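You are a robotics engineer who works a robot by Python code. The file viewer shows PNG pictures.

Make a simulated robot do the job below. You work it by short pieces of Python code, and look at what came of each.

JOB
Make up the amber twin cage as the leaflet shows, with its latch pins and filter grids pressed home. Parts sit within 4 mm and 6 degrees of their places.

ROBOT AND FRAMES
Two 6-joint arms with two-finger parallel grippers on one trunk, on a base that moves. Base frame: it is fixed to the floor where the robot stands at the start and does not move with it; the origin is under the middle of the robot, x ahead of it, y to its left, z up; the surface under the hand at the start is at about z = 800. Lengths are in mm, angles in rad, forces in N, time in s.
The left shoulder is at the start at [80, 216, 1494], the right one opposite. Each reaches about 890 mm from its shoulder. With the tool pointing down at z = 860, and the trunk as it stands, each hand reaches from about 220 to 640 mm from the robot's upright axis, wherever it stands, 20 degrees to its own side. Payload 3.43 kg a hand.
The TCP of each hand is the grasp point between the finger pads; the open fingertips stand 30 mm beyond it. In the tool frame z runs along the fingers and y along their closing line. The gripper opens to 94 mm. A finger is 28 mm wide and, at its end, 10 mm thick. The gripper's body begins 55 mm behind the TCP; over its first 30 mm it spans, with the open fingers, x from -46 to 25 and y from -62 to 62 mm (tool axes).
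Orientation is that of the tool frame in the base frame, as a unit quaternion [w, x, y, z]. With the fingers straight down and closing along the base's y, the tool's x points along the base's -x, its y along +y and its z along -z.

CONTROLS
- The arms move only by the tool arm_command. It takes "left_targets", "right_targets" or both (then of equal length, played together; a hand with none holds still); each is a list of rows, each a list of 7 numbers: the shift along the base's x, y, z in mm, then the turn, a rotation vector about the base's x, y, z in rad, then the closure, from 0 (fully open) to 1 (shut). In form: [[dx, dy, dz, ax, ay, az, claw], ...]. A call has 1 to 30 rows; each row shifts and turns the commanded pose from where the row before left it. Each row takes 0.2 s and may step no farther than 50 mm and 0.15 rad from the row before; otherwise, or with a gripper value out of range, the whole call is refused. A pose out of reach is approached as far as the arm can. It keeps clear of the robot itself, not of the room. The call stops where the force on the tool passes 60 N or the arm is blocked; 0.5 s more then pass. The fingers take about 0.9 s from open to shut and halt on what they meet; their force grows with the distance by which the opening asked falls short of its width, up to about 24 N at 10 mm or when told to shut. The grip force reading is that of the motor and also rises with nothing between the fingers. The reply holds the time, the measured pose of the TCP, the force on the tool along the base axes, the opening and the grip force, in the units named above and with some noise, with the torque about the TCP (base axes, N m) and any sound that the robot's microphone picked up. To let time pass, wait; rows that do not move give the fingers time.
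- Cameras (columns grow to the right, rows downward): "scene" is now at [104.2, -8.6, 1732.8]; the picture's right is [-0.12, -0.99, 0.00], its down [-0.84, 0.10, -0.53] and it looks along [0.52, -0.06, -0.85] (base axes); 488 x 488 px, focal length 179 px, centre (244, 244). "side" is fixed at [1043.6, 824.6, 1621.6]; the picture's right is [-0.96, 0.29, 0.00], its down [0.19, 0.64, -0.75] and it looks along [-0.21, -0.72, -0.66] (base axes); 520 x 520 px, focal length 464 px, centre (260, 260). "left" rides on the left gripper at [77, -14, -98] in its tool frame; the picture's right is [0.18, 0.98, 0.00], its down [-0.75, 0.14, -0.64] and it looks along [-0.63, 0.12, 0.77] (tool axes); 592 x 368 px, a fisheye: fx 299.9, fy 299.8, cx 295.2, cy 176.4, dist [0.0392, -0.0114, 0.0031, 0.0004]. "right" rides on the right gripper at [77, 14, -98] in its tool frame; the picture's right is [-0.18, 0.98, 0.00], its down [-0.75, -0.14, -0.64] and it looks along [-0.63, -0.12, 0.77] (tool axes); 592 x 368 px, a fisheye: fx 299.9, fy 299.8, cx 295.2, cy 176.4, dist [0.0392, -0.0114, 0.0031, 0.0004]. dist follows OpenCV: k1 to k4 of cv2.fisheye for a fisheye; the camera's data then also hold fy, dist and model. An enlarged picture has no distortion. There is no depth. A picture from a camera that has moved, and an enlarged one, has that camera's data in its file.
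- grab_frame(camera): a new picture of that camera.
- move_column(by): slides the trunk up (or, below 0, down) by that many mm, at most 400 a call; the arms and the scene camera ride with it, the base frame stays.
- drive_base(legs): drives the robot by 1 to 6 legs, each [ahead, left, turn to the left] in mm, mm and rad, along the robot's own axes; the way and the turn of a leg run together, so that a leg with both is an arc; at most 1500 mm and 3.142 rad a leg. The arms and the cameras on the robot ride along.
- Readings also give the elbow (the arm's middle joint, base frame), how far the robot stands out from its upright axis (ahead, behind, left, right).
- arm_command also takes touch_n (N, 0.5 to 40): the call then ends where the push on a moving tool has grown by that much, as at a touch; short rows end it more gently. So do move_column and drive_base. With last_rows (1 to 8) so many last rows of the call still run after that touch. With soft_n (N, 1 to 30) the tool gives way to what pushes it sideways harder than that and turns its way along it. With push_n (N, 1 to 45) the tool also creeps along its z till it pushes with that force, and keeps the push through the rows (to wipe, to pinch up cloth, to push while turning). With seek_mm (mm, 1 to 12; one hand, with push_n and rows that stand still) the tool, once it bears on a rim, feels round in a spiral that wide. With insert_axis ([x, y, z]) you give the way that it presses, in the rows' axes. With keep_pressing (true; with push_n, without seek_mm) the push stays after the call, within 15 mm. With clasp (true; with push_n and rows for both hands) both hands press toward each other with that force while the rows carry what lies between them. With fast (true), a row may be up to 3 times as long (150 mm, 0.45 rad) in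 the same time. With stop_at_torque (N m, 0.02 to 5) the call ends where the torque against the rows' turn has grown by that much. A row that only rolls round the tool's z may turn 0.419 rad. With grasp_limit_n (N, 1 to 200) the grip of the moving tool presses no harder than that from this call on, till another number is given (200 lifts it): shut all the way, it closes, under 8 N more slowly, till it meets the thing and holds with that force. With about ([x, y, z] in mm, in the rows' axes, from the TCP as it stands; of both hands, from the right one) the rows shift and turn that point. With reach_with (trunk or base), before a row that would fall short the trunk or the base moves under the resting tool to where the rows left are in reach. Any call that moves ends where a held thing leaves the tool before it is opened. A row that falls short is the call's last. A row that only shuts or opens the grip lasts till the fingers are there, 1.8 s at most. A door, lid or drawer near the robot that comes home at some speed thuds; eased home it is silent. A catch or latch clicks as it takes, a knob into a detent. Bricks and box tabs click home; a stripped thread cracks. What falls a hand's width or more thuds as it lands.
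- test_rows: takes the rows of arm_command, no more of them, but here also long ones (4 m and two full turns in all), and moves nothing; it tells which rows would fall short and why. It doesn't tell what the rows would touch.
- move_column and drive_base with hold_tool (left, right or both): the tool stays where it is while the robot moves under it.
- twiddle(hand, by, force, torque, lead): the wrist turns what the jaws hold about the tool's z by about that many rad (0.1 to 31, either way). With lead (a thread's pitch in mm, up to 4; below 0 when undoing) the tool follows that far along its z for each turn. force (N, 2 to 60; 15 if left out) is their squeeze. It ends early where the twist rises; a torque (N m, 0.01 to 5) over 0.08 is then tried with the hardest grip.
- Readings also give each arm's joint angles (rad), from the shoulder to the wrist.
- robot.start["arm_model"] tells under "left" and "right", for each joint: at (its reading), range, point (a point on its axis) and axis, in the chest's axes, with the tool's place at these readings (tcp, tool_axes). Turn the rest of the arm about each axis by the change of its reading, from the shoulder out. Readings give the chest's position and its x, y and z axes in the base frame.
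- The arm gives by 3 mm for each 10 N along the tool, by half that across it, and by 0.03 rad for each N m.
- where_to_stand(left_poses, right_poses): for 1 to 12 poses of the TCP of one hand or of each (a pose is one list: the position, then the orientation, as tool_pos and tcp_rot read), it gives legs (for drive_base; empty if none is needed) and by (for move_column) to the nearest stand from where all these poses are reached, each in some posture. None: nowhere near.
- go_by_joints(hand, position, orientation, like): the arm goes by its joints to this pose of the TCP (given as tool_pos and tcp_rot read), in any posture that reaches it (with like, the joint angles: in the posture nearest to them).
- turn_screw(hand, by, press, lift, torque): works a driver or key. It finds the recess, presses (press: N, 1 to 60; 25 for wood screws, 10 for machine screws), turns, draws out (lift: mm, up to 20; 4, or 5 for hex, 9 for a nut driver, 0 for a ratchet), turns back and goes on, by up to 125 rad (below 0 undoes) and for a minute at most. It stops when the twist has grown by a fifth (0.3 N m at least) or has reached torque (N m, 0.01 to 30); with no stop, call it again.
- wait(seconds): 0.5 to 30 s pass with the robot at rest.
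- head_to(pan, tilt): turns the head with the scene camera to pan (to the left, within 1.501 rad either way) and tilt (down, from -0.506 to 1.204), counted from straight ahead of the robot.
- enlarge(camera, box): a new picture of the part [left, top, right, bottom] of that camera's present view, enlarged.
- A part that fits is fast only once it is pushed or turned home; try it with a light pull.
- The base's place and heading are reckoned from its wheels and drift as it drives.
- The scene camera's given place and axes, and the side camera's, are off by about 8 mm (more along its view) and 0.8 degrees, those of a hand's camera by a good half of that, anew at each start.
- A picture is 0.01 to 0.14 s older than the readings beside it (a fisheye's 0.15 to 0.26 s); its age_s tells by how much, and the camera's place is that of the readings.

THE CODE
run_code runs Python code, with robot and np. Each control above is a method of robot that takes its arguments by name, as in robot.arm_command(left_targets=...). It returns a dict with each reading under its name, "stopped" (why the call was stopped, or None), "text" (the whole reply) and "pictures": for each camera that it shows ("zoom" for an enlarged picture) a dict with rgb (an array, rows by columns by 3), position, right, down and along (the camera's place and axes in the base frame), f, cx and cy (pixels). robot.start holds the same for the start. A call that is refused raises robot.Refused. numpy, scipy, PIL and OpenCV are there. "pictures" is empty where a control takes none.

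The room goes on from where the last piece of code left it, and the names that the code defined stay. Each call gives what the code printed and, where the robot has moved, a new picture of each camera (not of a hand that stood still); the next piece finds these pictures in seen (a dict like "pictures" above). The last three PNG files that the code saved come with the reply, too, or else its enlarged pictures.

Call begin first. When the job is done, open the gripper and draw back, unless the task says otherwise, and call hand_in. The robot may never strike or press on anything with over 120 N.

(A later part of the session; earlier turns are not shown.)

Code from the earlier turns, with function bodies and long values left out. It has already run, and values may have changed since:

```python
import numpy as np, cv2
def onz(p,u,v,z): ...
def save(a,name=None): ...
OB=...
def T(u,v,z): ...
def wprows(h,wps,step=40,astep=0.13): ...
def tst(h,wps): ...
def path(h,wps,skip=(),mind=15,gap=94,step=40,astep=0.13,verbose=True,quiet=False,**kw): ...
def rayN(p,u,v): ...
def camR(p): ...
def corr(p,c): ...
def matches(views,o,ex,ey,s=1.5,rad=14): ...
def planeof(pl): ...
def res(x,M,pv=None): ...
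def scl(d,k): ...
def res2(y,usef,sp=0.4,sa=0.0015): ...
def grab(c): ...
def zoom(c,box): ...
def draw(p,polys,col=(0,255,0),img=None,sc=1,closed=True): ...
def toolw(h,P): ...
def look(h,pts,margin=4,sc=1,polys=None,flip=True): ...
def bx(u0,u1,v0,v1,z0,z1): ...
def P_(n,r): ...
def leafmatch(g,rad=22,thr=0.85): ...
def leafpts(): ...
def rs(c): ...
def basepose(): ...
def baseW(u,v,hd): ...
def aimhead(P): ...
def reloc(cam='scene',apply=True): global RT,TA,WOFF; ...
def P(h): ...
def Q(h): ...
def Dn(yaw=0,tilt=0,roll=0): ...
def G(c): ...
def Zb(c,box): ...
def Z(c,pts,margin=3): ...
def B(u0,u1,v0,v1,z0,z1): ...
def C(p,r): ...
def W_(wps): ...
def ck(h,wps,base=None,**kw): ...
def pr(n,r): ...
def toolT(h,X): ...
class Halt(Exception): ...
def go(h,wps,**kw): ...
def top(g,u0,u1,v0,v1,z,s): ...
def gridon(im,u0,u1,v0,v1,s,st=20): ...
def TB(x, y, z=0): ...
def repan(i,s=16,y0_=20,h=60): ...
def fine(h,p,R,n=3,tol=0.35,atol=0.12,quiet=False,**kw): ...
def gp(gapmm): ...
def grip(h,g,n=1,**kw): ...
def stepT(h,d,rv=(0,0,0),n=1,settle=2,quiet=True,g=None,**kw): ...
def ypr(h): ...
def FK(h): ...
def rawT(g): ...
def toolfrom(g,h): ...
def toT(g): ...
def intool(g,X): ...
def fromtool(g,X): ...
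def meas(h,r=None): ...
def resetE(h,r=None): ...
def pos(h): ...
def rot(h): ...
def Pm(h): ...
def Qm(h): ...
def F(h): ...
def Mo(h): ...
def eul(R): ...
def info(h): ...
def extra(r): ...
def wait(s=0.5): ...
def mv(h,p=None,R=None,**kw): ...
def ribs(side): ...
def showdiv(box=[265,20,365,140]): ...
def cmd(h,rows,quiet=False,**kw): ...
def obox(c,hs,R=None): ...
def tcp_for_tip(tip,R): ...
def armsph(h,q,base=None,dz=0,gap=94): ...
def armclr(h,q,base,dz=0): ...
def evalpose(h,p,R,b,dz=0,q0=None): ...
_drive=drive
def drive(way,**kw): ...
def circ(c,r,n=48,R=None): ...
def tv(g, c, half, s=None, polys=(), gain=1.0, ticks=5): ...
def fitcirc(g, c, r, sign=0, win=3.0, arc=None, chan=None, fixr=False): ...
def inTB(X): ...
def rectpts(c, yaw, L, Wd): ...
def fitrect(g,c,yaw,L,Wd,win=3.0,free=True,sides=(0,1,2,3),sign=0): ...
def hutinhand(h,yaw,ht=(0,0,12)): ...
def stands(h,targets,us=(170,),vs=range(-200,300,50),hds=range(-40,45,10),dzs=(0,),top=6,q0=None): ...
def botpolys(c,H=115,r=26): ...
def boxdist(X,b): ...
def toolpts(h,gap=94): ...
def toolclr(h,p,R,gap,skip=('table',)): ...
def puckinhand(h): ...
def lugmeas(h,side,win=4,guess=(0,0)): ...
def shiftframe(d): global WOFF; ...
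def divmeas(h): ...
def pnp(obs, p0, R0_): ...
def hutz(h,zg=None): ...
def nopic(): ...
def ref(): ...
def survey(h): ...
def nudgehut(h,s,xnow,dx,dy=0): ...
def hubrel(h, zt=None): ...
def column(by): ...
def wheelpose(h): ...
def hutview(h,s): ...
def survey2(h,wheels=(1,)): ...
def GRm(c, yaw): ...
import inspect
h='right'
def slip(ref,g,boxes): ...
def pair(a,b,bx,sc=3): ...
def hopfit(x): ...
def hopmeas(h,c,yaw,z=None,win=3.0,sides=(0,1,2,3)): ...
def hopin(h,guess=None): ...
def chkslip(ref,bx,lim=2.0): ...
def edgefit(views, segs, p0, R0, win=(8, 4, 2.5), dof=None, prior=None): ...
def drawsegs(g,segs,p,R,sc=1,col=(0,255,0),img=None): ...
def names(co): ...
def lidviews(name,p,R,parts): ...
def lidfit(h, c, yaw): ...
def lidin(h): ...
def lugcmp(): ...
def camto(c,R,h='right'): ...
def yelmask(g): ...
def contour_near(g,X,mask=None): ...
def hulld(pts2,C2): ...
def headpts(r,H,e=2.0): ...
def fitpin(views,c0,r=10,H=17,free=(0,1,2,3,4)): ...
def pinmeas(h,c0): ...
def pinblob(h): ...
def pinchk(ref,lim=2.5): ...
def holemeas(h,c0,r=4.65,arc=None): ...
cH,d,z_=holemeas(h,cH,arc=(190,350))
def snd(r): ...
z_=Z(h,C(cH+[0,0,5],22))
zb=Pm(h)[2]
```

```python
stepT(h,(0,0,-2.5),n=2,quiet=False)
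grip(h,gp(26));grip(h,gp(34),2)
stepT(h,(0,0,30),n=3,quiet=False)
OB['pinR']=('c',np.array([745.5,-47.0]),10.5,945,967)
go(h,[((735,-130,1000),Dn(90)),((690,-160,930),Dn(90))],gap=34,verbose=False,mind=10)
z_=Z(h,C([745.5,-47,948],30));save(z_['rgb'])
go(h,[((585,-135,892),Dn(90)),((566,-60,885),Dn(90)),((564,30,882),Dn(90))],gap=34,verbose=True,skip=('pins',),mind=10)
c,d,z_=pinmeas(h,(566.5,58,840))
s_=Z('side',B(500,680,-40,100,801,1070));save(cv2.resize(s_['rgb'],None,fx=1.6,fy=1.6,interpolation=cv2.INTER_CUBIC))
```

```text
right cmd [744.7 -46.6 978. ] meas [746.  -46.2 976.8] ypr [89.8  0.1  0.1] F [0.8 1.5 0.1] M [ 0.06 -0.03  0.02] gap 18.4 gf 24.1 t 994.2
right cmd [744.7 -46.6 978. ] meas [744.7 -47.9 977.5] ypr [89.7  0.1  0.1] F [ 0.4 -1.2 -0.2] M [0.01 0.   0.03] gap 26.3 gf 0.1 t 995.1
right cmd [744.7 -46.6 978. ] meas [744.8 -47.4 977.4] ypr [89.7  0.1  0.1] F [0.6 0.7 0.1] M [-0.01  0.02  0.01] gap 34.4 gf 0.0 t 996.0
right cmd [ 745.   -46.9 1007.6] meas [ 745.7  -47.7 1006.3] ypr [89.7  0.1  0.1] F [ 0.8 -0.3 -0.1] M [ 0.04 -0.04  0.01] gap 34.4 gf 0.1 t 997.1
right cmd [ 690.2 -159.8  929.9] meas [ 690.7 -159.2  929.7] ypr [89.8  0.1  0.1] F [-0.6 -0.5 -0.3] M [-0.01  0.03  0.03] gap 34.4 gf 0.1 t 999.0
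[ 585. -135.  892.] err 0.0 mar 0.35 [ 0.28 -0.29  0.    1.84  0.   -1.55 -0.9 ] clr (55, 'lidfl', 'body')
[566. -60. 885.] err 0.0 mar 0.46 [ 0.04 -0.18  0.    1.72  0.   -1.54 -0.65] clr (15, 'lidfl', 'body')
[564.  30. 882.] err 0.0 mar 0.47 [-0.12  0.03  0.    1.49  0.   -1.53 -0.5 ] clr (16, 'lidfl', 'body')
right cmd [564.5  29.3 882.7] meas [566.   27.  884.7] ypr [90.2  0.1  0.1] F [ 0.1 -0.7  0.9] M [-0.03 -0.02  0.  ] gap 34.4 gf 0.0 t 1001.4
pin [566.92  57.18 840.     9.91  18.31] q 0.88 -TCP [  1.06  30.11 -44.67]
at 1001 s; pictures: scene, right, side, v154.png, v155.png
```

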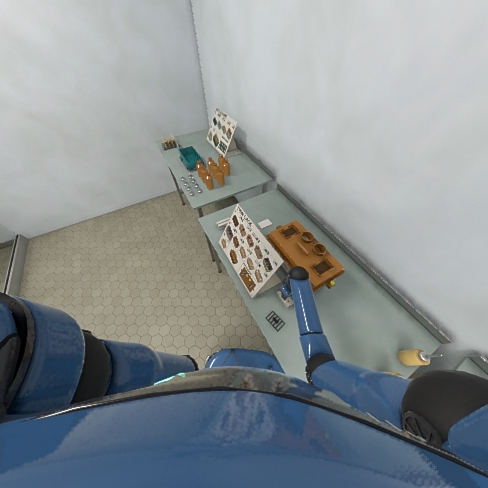

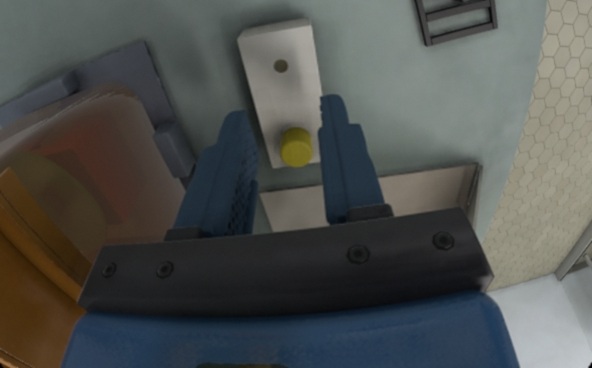

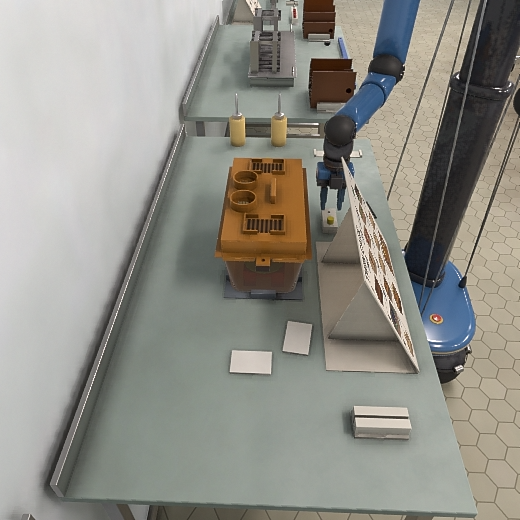

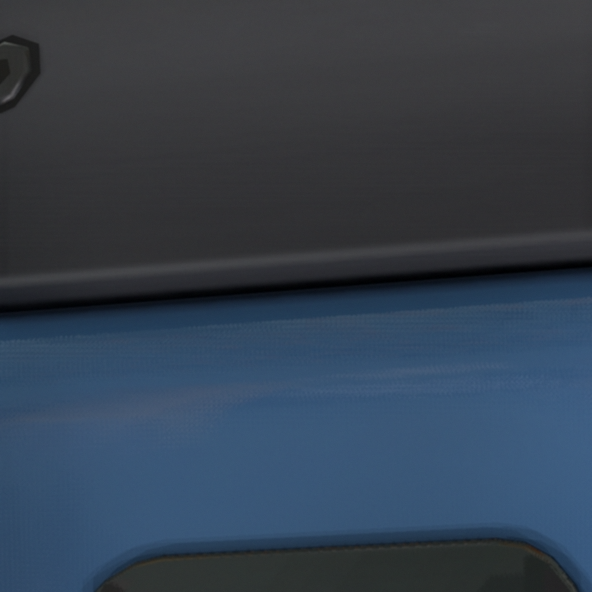

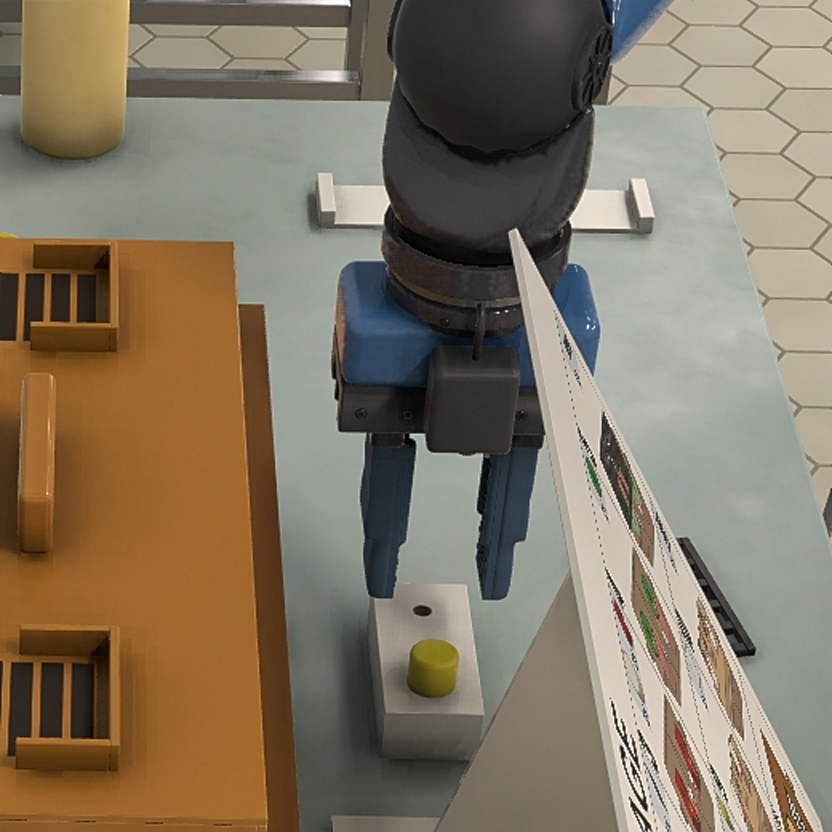

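```python
stepT(h,(1.0,0,-26),n=3,touch_n=3)
print(ck(h,[((566.9,56,858),Dn(90)),((566.9,56,882),Dn(90))],gap=34,skip=('pins','table')))
r=stepT(h,(0,28.5,0),n=6,touch_n=3,quiet=False)
c,d,z_=pinmeas(h,c);save(z_['rgb'])
aimhead(T(567,100,1000));sc=Z('scene',B(520,620,40,140,980,1070));save(sc['rgb'])
```

```text
[567.  56. 858.] err 0.0 mar 0.58 [-0.14  0.12  0.    1.31  0.   -1.43 -0.47] clr (14, 'lidfl', 'body')
[567.  56. 882.] err 0.0 mar 0.50 [-0.14  0.1   0.    1.41  0.   -1.51 -0.47] clr (12, 'leaf', 'body')
False
right cmd [565.2  57.7 856.7] meas [564.8  57.8 856.3] ypr [90.1  0.1  0.1] F [ 0.8  0.9 -0.4] M [ 0.01  0.03 -0.01] gap 34.4 gf 0.0 t 1004.8
pin [566.92  57.39 840.     9.76  18.94] q 0.78 -TCP [  2.41  -0.51 -16.07]
at 1006 s; pictures: scene, right, side, v156.png, v157.png
```

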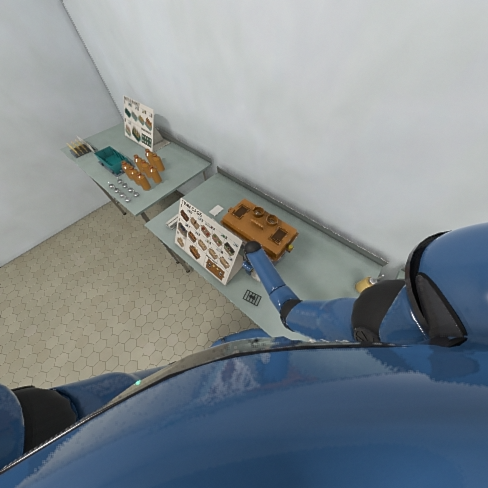

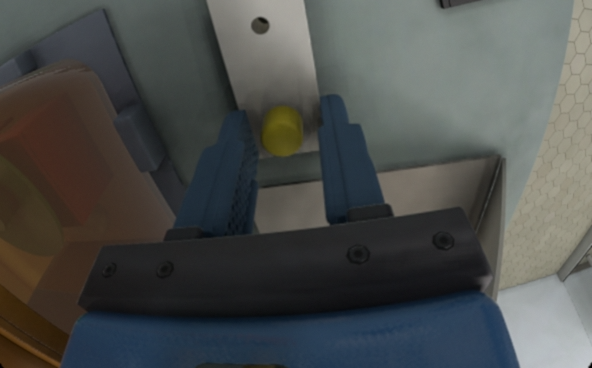

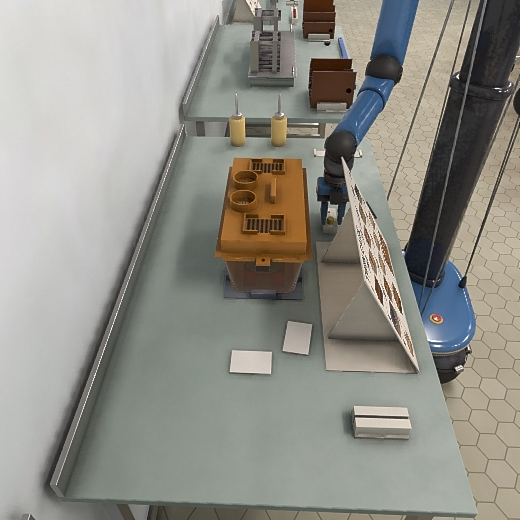

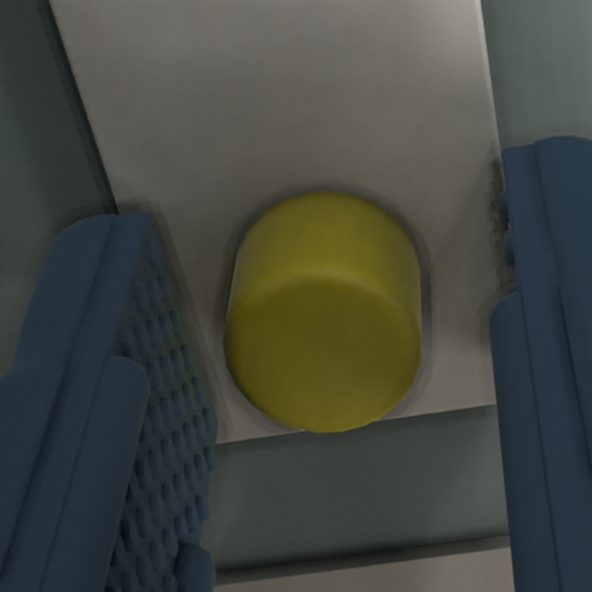

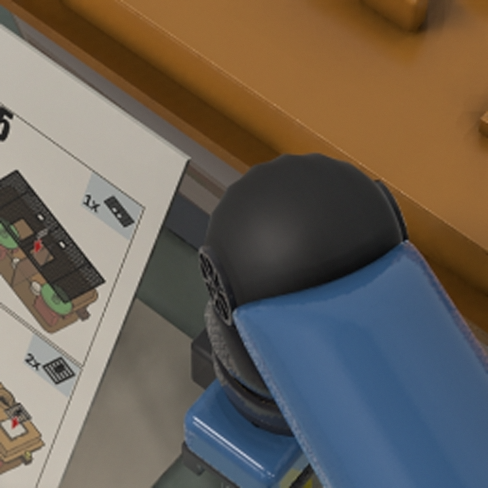

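```python
stepT(h,(2.2,-0.3,0))
r=stepT(h,(0,0,-2.2),n=2,touch_n=3,quiet=False)
c,d,z_=pinmeas(h,c)
if abs(d[0])>0.8: stepT(h,(d[0],0,0))
grip(h,gp(24));grip(h,1.0,2)
r=stepT(h,(0,0,10),n=4,touch_n=6,quiet=False);print(pinblob(h))
r=stepT(h,(0,0,18),n=4,touch_n=6,quiet=False);print(pinblob(h))
p=Pm(h);z_=Z(h,C(p+[0,0,-35],22));s_=Z('side',C(p+[0,0,-40],35));save(np.hstack([cv2.resize(cv2.convertScaleAbs(z_['rgb'],alpha=1.4),(750,750),interpolation=cv2.INTER_CUBIC),cv2.resize(s_['rgb'],(750,750),interpolation=cv2.INTER_CUBIC)]))
```

```text
right cmd [567.2  57.3 854.5] meas [566.5  57.  854.7] ypr [90.2  0.1  0.1] F [ 0.4 -0.7  0.4] M [-0.03  0.01 -0.01] gap 34.4 gf 0.0 t 1007.7
pin [567.16  57.79 840.     9.76  18.97] q 0.77 -TCP [  0.51   0.84 -14.21]
right cmd [567.2  57.3 854.5] meas [567.   56.9 854.4] ypr [90.2  0.1  0.1] F [-0.   0.1 -0.3] M [ 0.    0.   -0.01] gap 24.5 gf 0.0 t 1008.5
right cmd [567.2  57.3 854.5] meas [567.3  57.1 854.9] ypr [90.2  0.2  0.1] F [ 0.9 -0.3  1.5] M [-0.01 -0.03 -0.02] gap 18.5 gf 23.7 t 1009.5
right cmd [567.   57.5 864.5] meas [566.5  58.3 864.8] ypr [90.1  0.1  0.1] F [-1.  -0.4 -0.3] M [-0.02  0.02 -0.01] gap 18.5 gf 23.6 t 1011.0
(108, 158, 1373, 284.6, 132.1)
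right cmd [567.   57.7 882.1] meas [567.2  58.4 880.8] ypr [90.2  0.2  0.1] F [ 0.7  0.5 -0.1] M [0.01 0.   0.  ] gap 18.5 gf 23.5 t 1012.4
(104, 159, 1391, 284.5, 132.0)
at 1012 s; pictures: scene, right, side, v158.png
```

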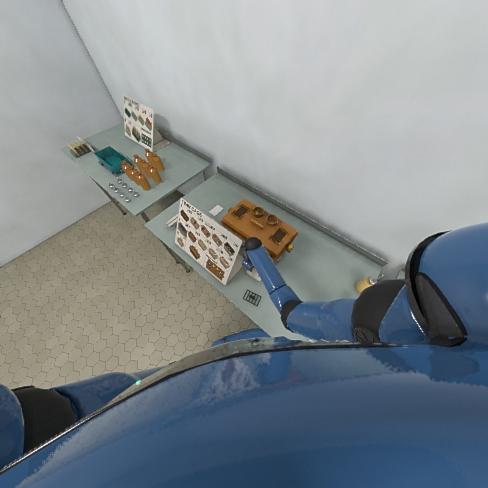

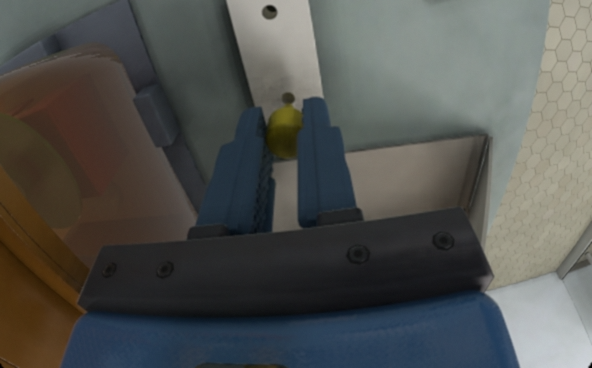

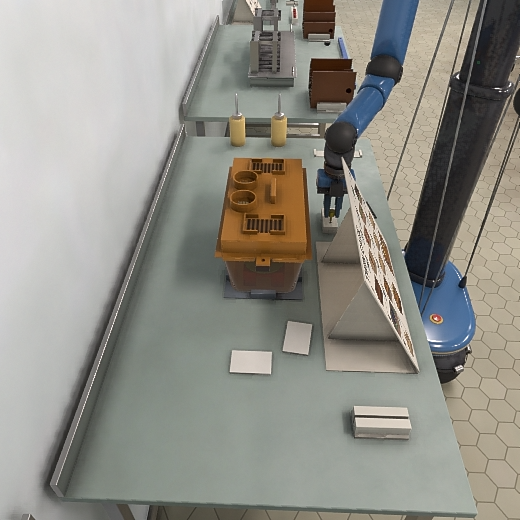

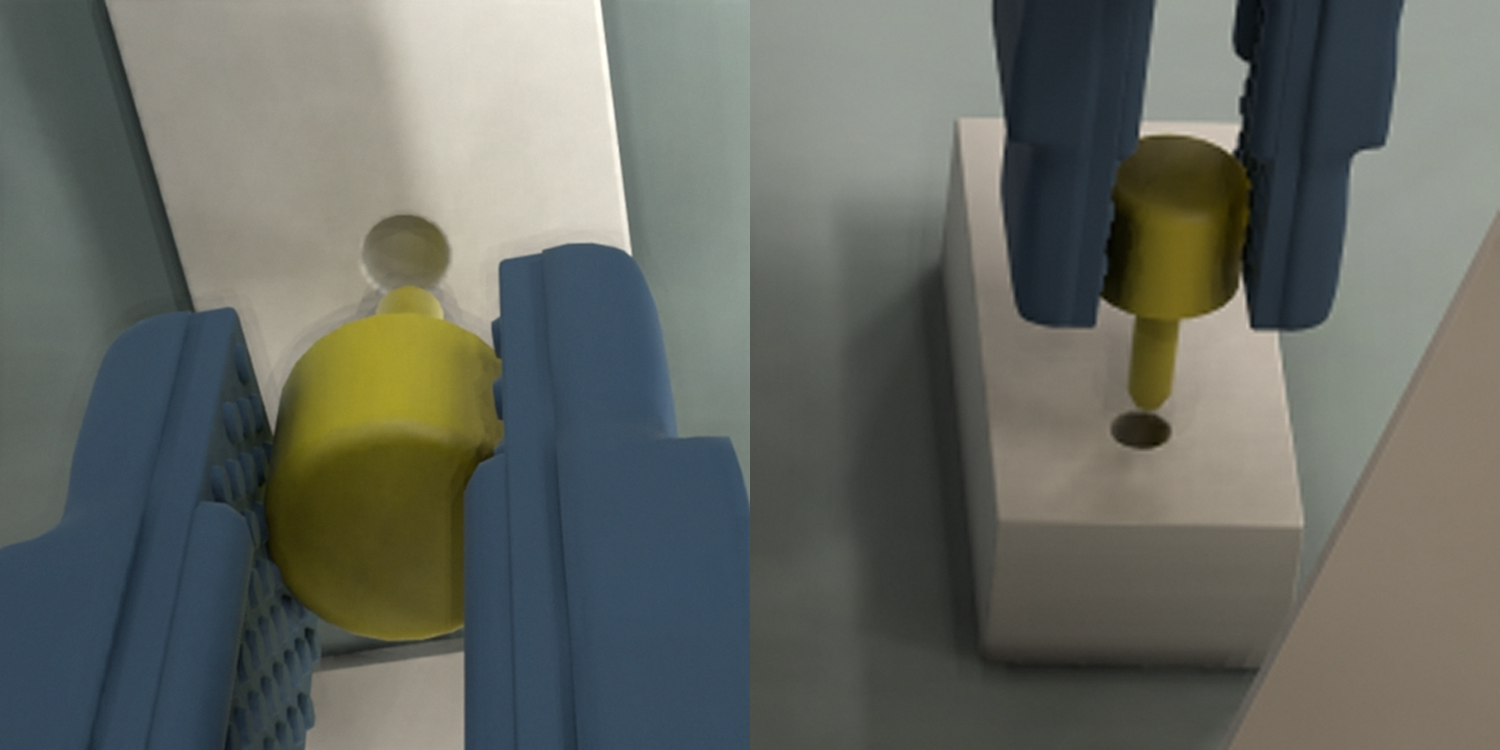

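```python
k=592/750;tp,tR=z_['tool'];X=onz(z_,410*k,320*k,tp[2]-50.0);print('tip',(tR.T@(X-tp)).round(2));TIP=tR.T@(X-tp)+[0,0,3]
stepT(h,(0,-25,3),n=3)
go(h,[((566,-60,892),Dn(90)),((585,-135,892),Dn(90)),((690,-160,892),Dn(90))],gap=19,step=15,verbose=False,skip=('pins',),mind=10)
pb=pinblob(h);print(pb)
cL=TB(-203.2,0,0)
print('lug');_=stands(h,[((cL[0],cL[1],975),Dn(-90)),((cL[0],cL[1],1025),Dn(-90))],us=(168,),vs=range(-100,500,50),hds=range(20,90,10),dzs=(0,),top=8)
print('all');_=stands(h,[((cL[0],cL[1],975),Dn(-90)),((cL[0],cL[1],1025),Dn(-90)),((749,280,1045),Dn(0)),((770,520,900),Dn(0)),((670,452,900),Dn(0))],us=(168,),vs=range(-100,700,50),hds=range(0,90,10),dzs=(0,),top=8)
```

```text
tip [-0.94 -0.18 50.  ]
right cmd [ 690.  -160.4  892.4] meas [ 690.  -161.5  893.7] ypr [90.2  0.1  0.1] F [ 0.3 -0.1 -0.4] M [-0.02 -0.01  0.01] gap 18.5 gf 24.0 t 1018.2
(105, 158, 1386, 284.6, 132.1)
lug
(54, 168, -100, 70, 0, ['0.52/98', '0.36/108'])
(54, 168, 150, 20, 0, ['0.55/92', '0.36/102'])
(52, 168, 100, 30, 0, ['0.52/89', '0.34/100'])
(51, 168, -50, 60, 0, ['0.51/92', '0.34/104'])
(50, 168, 0, 50, 0, ['0.51/89', '0.33/101'])
(50, 168, 50, 40, 0, ['0.51/88', '0.33/100'])
(42, 168, -100, 80, 0, ['0.44/75', '0.28/89'])
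(41, 168, 200, 20, 0, ['0.43/67', '0.27/82'])
all
(2, 168, 550, 0, 0, ['0.33/50', '0.18/66', '0.13/73', '0.39/73', '0.48/2'])
(1, 168, 450, 10, 0, ['0.29/40', '0.14/56', '0.07/61', '0.37/79', '0.48/1'])
(0, 168, 250, 40, 0, ['0.25/26', '0.10/45', '0.00/46', '0.34/92', '0.48/2'])
(0, 168, 600, 0, 0, ['0.33/50', '0.18/66', '0.14/76', '0.61/52', '0.47/-0'])
(-1, 168, 400, 20, 0, ['0.26/32', '0.11/49', '0.03/53', '0.59/59', '0.46/-1'])
(-1, 168, 500, 10, 0, ['0.28/39', '0.13/54', '0.07/61', '0.68/47', '0.46/-1'])
(-1, 168, 650, 0, 0, ['0.34/52', '0.19/67', '0.17/80', '0.68/42', '0.46/-1'])
(-2, 168, 350, 30, 0, ['0.24/26', '0.09/43', '0.01/48', '0.68/50', '0.45/-2'])
at 1018 s; pictures: scene, right, side
```

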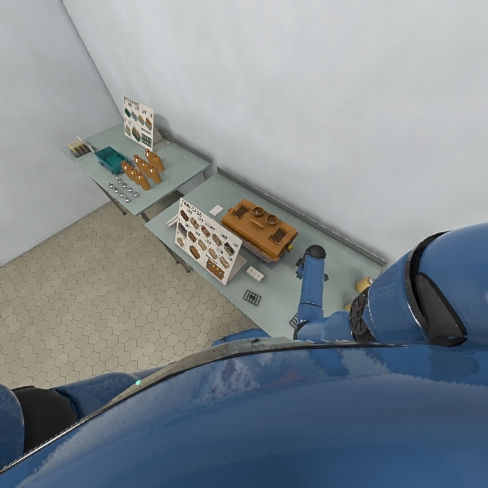

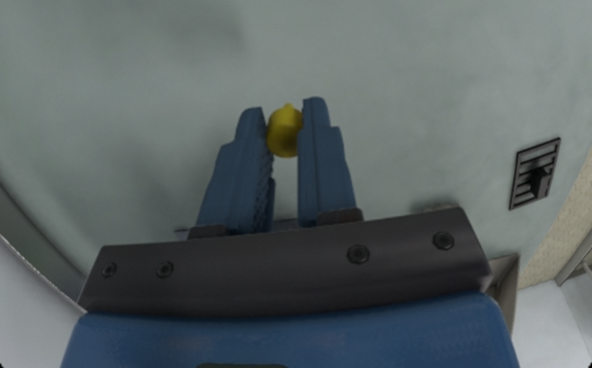

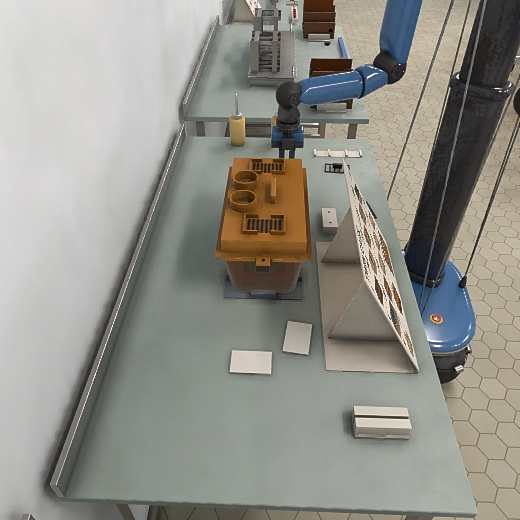

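```python
for zt in(925,960,990,1015):
    go(h,[((725,-155,zt),Dn(90))],gap=19,step=10,verbose=False,quiet=True);pinchk(pb)
go(h,[((725,-155,1015),Dn(0)),((725,-155,1015),Dn(-90))],gap=19,astep=0.1,verbose=False,quiet=True);pinchk(pb)
go(h,[((715,-70,1035),Dn(-90)),((692,-20,1046),Dn(-90)),((690,20,1050),Dn(-90))],gap=19,step=15,verbose=True);pinchk(pb)
```

```text
z 925 (106, 158, 1349, 284.3, 132.1) gap 
z 961 (105, 158, 1358, 284.3, 132.0) gap 
z 991 (105, 158, 1360, 284.3, 131.9) gap 
z 1015 (105, 159, 1368, 284.3, 132.0) gap 
z 1013 (106, 158, 1128, 285.9, 130.2) gap 
[ 715.  -70. 1035.] err 0.0 mar 0.02 [ 0.36  0.14  0.    1.85 -0.   -1.99  2.17] clr (38, 'pinR', 'finger')
[ 692.  -20. 1046.] err 0.4 mar 0.00 [ 0.22  0.18  0.    1.83 -0.   -2.01  2.3 ] clr (23, 'frR', 'finger')
[ 690.   20. 1050.] err 0.0 mar 0.00 [ 0.15  0.25  0.    1.74  0.   -1.99  2.37] clr (25, 'frR', 'finger')
right cmd [ 689.8   19.7 1049.5] meas [ 689.3   18.8 1047.8] ypr [-89.8  -0.2  -0.3] F [-0.7  0.3  1. ] M [ 0.03 -0.01  0.02] gap 18.5 gf 24.1 t 1034.0
z 1048 (106, 157, 1084, 286.1, 128.7) gap 
Traceback (most recent call last):
  File "code203", line 4, in <module>
    go(h,[((715,-70,1035),Dn(-90)),((692,-20,1046),Dn(-90)),((690,20,1050),Dn(-90))],gap=19,step=15,verbose=True);pinchk(pb)
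                                                                                                                  ~~~~~~^^^^
  File "code192", line 11, in pinchk
    if b is None or abs(b[4]-ref[4])>lim: raise Halt('pin moved')
                                          ^^^^^^^^^^^^^^^^^^^^^^^
Halt: pin moved
at 1034 s; pictures: scene, right, side
```

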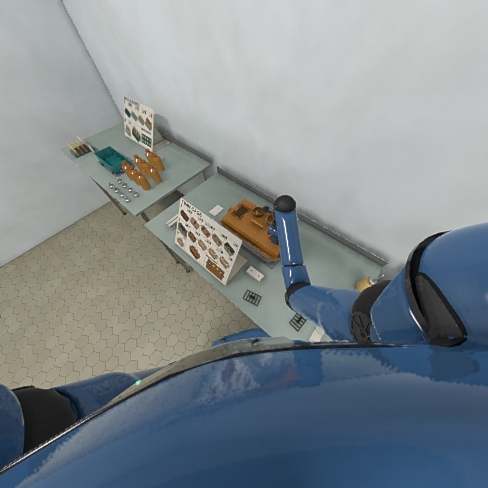

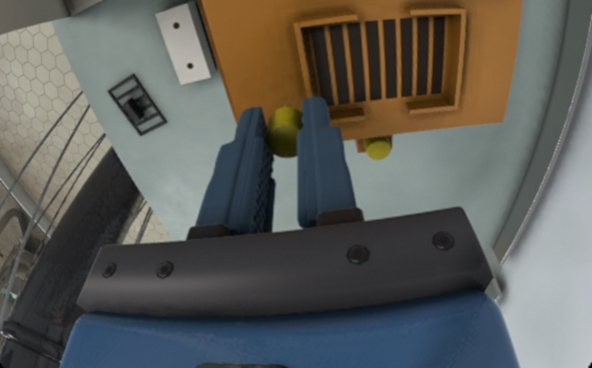

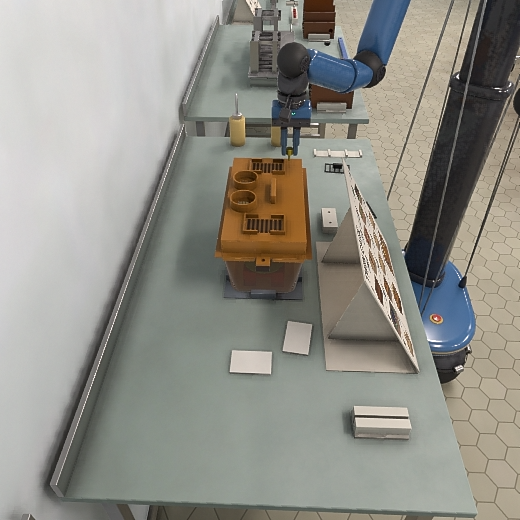

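```python
def pinchk(ref,lim=3):
    b=pinblob(h);print('z %.0f'%Pm(h)[2],b)
    if b is None or abs(b[0]-ref[0])>lim or abs(b[1]-ref[1])>lim+1: raise Halt('pin moved')
go(h,[((692,125,1054),Dn(-90))],gap=19,step=15,verbose=True);pinchk(pb)
drive([(168,-15,54.6)]);pinchk(pb)
aimhead(T(490,330,930));reloc()
print(P(h))
go(h,[((730,385,1050),Dn(-90)),((cL[0]-1,cL[1],1022),Dn(-90))],gap=19,step=12,verbose=True);pinchk(pb)
cH=np.array([cL[0]-1,cL[1],948.0])
cH,d,z_=holemeas(h,cH);tp,tR=z_['tool']
save(draw(z_,[circ(cH,4.65),circ(tp+tR@(TIP-[0,0,3]),3.0)],sc=1.3))
```

```text
[ 692.  125. 1054.] err 0.0 mar 0.03 [ 0.01  0.48  0.    1.41 -0.   -1.89  2.51] clr (22, 'lidh', 'finger')
right cmd [ 692.1  125.1 1053.7] meas [ 692.2  125.2 1053. ] ypr [-89.9  -0.1   0.1] F [ 0.5 -0.7  0.5] M [ 0.   -0.01 -0.01] gap 18.5 gf 23.8 t 1036.0
z 1053 (106, 158, 1163, 285.9, 129.9)
legs [[177.31, 127.39, -0.0]] clear (21, 'lidh', 'finger', 'right')
NOT DRIVEN
Traceback (most recent call last):
  File "code204", line 5, in <module>
    drive([(168,-15,54.6)]);pinchk(pb)
    ~~~~~^^^^^^^^^^^^^^^^^^
  File "code55", line 6, in drive
    if not ok: raise Halt('drive')
               ^^^^^^^^^^^^^^^^^^^
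Halt: drive
at 1036 s; pictures: scene, right, side
```

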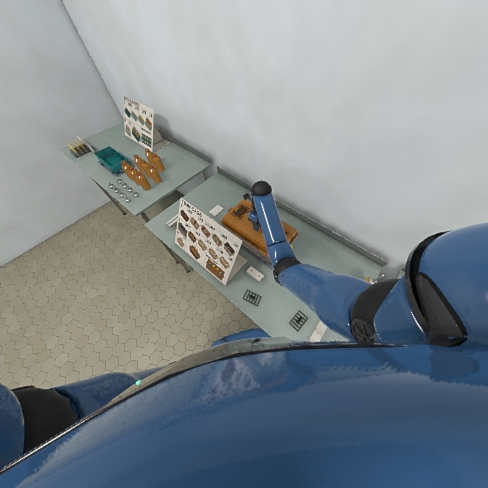

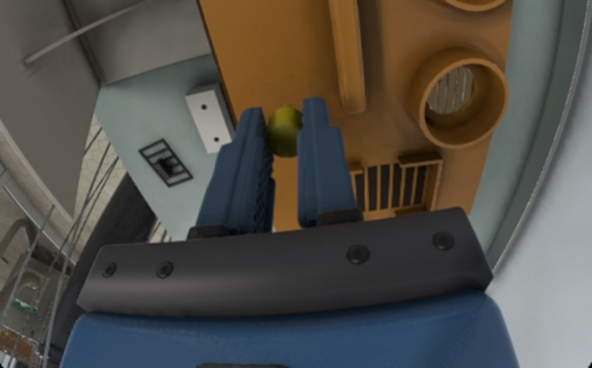

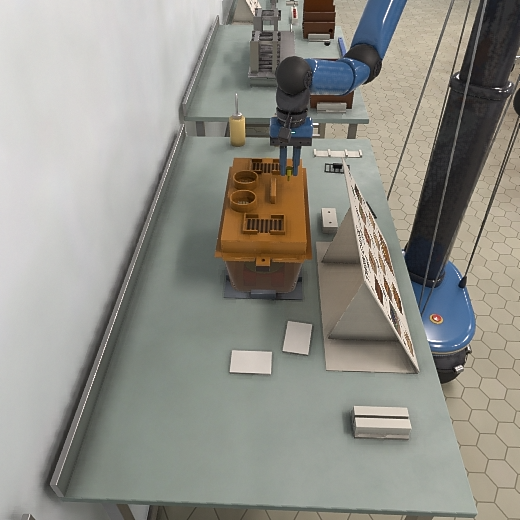

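```python
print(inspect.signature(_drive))
go(h,[((684,165,1066),Dn(-90))],gap=19,step=15,verbose=True);pinchk(pb)
drive([(168,-15,54.6)]);pinchk(pb)
aimhead(T(490,330,930));reloc()
print(P(h))
go(h,[((730,385,1050),Dn(-90)),((cL[0]-1,cL[1],1022),Dn(-90))],gap=19,step=12,verbose=True);pinchk(pb)
cH=np.array([cL[0]-1,cL[1],948.0])
cH,d,z_=holemeas(h,cH);tp,tR=z_['tool']
save(draw(z_,[circ(cH,4.65),circ(tp+tR@(TIP-[0,0,3]),3.0)],sc=1.3))
```

```text
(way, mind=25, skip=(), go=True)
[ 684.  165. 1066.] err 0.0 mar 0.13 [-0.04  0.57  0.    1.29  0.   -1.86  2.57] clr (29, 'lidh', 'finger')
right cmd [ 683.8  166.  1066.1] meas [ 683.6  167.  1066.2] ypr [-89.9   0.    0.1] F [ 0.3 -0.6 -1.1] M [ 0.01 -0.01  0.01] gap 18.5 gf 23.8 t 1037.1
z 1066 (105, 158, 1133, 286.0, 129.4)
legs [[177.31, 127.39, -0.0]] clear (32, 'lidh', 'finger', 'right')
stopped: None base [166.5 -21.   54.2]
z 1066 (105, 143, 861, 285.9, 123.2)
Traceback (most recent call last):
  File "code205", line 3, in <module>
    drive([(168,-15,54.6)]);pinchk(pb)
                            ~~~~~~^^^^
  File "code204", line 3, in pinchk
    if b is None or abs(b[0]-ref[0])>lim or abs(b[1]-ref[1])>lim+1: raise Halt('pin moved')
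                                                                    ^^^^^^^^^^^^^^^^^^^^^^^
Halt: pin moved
at 1040 s; pictures: scene, right, left, side
```

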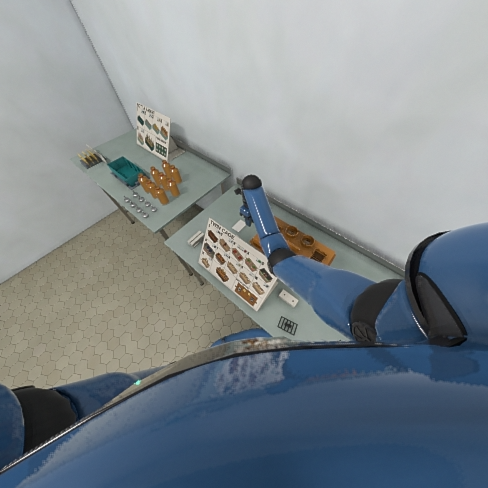

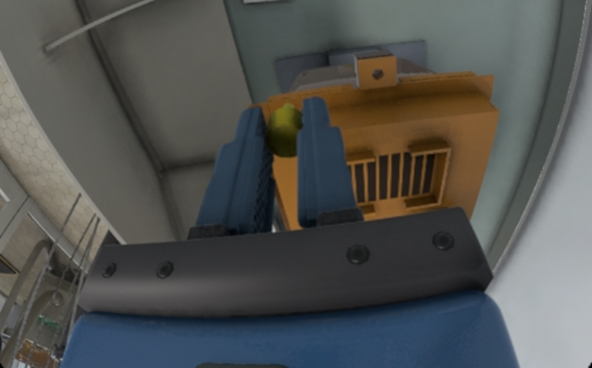

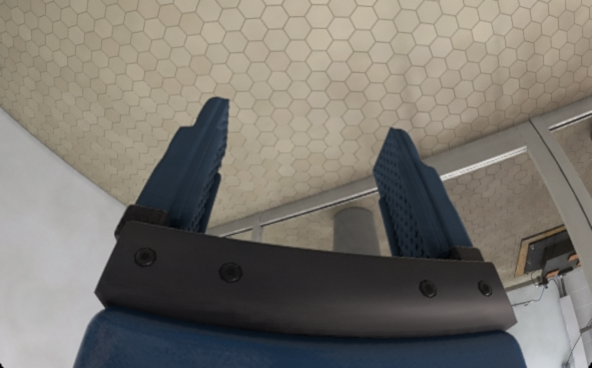

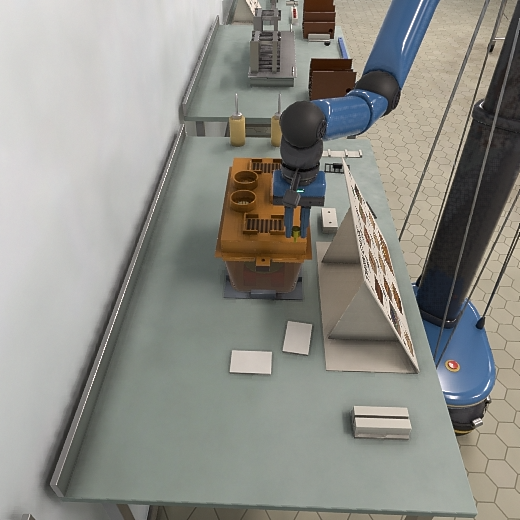

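```python
aimhead(T(490,330,930));reloc()
print(P(h))
go(h,[((730,385,1050),Dn(-90)),((cL[0]-1,cL[1],1022),Dn(-90))],gap=19,step=12,verbose=True);print(pinblob(h))
cH=np.array([cL[0]-1,cL[1],948.0])
cH,d,z_=holemeas(h,cH);tp,tR=z_['tool']
s_=Z('side',C(cH+[0,0,15],35))
save(np.hstack([draw(z_,[circ(cH,4.65),circ(tp+tR@(TIP-[0,0,3]),3.0)],sc=1.25),cv2.resize(s_['rgb'],(740,740),interpolation=cv2.INTER_CUBIC)]))
```

```text
reloc n 119 shift [0.5 0.4] deg -0.07 res 0.04
base [166.4 -22.   54.3]
[ 683.122  375.882 1065.677]
[ 730.  385. 1050.] err 0.0 mar 0.21 [ 0.01  0.68  0.    1.04  0.   -1.73  2.51] clr (54, 'lid', 'finger')
[ 749.  358. 1022.] err 0.0 mar 0.31 [ 0.07  0.65  0.    1.02  0.   -1.67  2.45] clr (15, 'lid', 'finger')
right cmd [ 749.1  357.3 1022. ] meas [ 749.3  356.1 1022.1] ypr [-89.9  -0.1   0. ] F [ 1.2  0.2 -0.1] M [ 0.03  0.03 -0.04] gap 18.5 gf 23.8 t 1044.7
(104, 158, 1080, 286.1, 128.0)
hole [748.46 357.62 948.  ] r 4.58 q 1.00 - tip [ -0.78   2.77 -21.13]
at 1045 s; pictures: scene, right, side, v159.png
```

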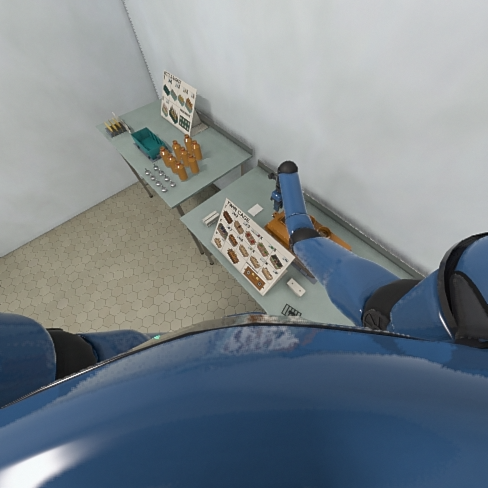

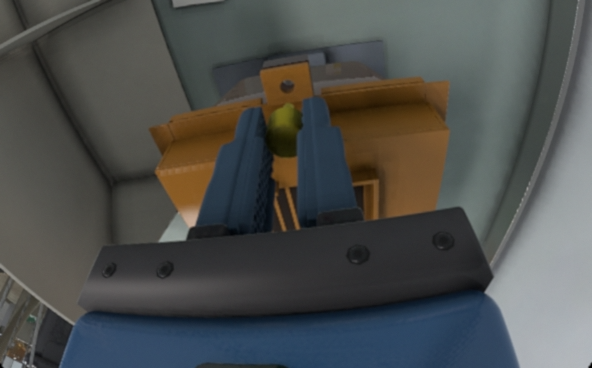

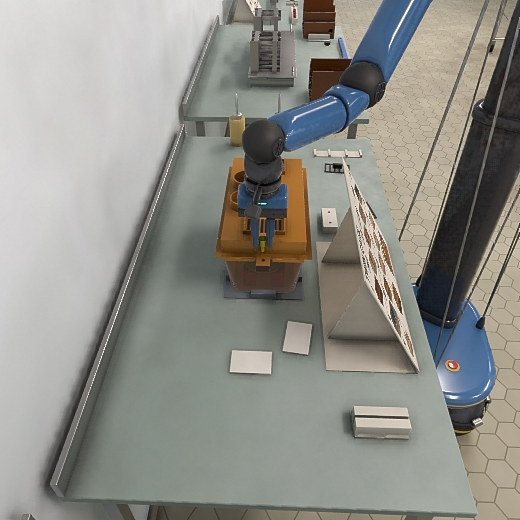

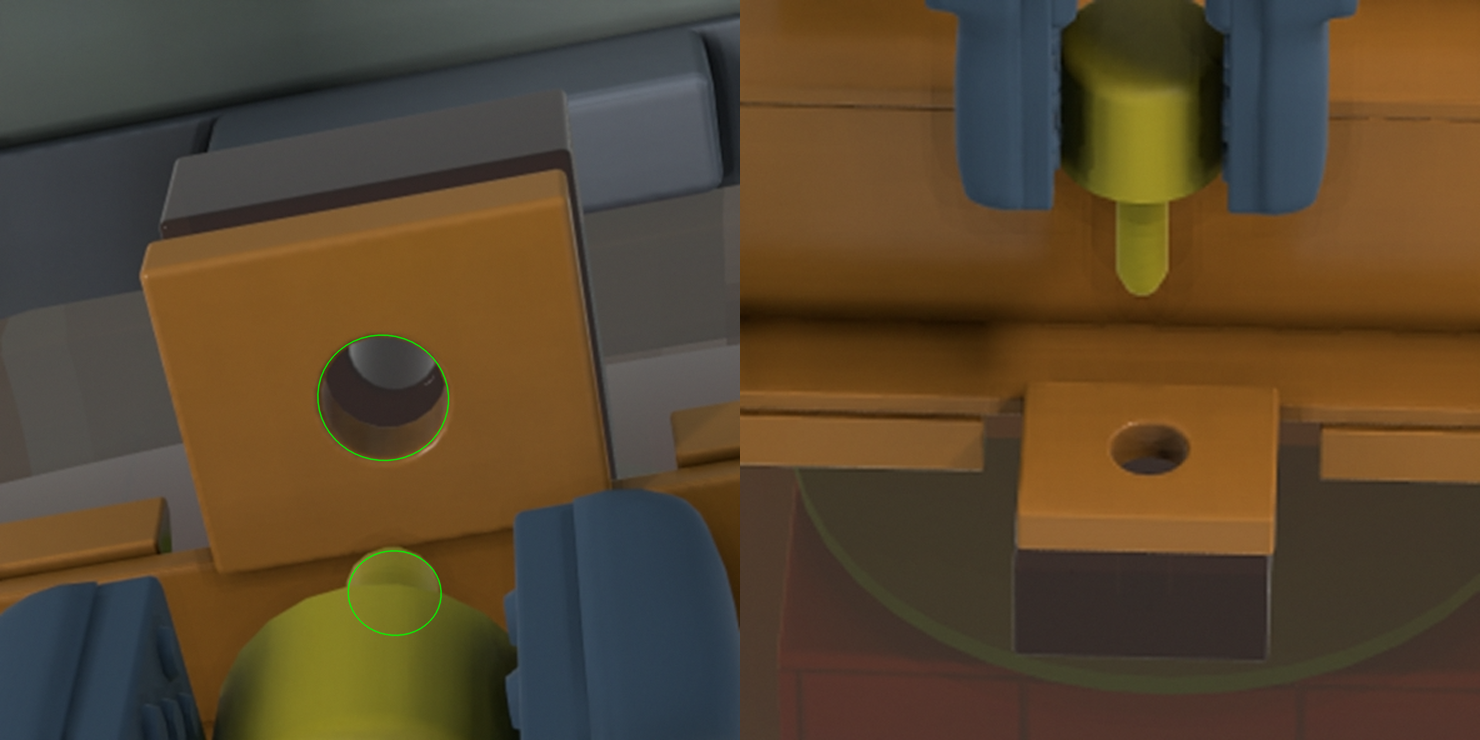

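```python
stepT(h,(-0.4,2.7,0))
r=stepT(h,(0,0,-15),n=3,touch_n=3,quiet=False)
cH,d,z_=holemeas(h,cH,arc=(10,170));tp,tR=z_['tool']
s_=Z('side',C(cH+[0,0,15],35))
save(np.hstack([draw(z_,[circ(cH,4.65),circ(tp+tR@(TIP-[0,0,3]),3.0)],sc=1.25),cv2.resize(s_['rgb'],(740,740),interpolation=cv2.INTER_CUBIC)]))
```

```text
right cmd [ 748.7  360.1 1006.8] meas [ 748.8  360.4 1006.5] ypr [-89.9  -0.1   0. ] F [-0.2  0.4  0.6] M [ 0.01 -0.04 -0.02] gap 18.5 gf 23.9 t 1046.6
hole [748.16 357.91 948.  ] r 4.60 q 1.00 - tip [-0.55 -1.64 -5.52]
at 1047 s; pictures: scene, right, side, v160.png
```

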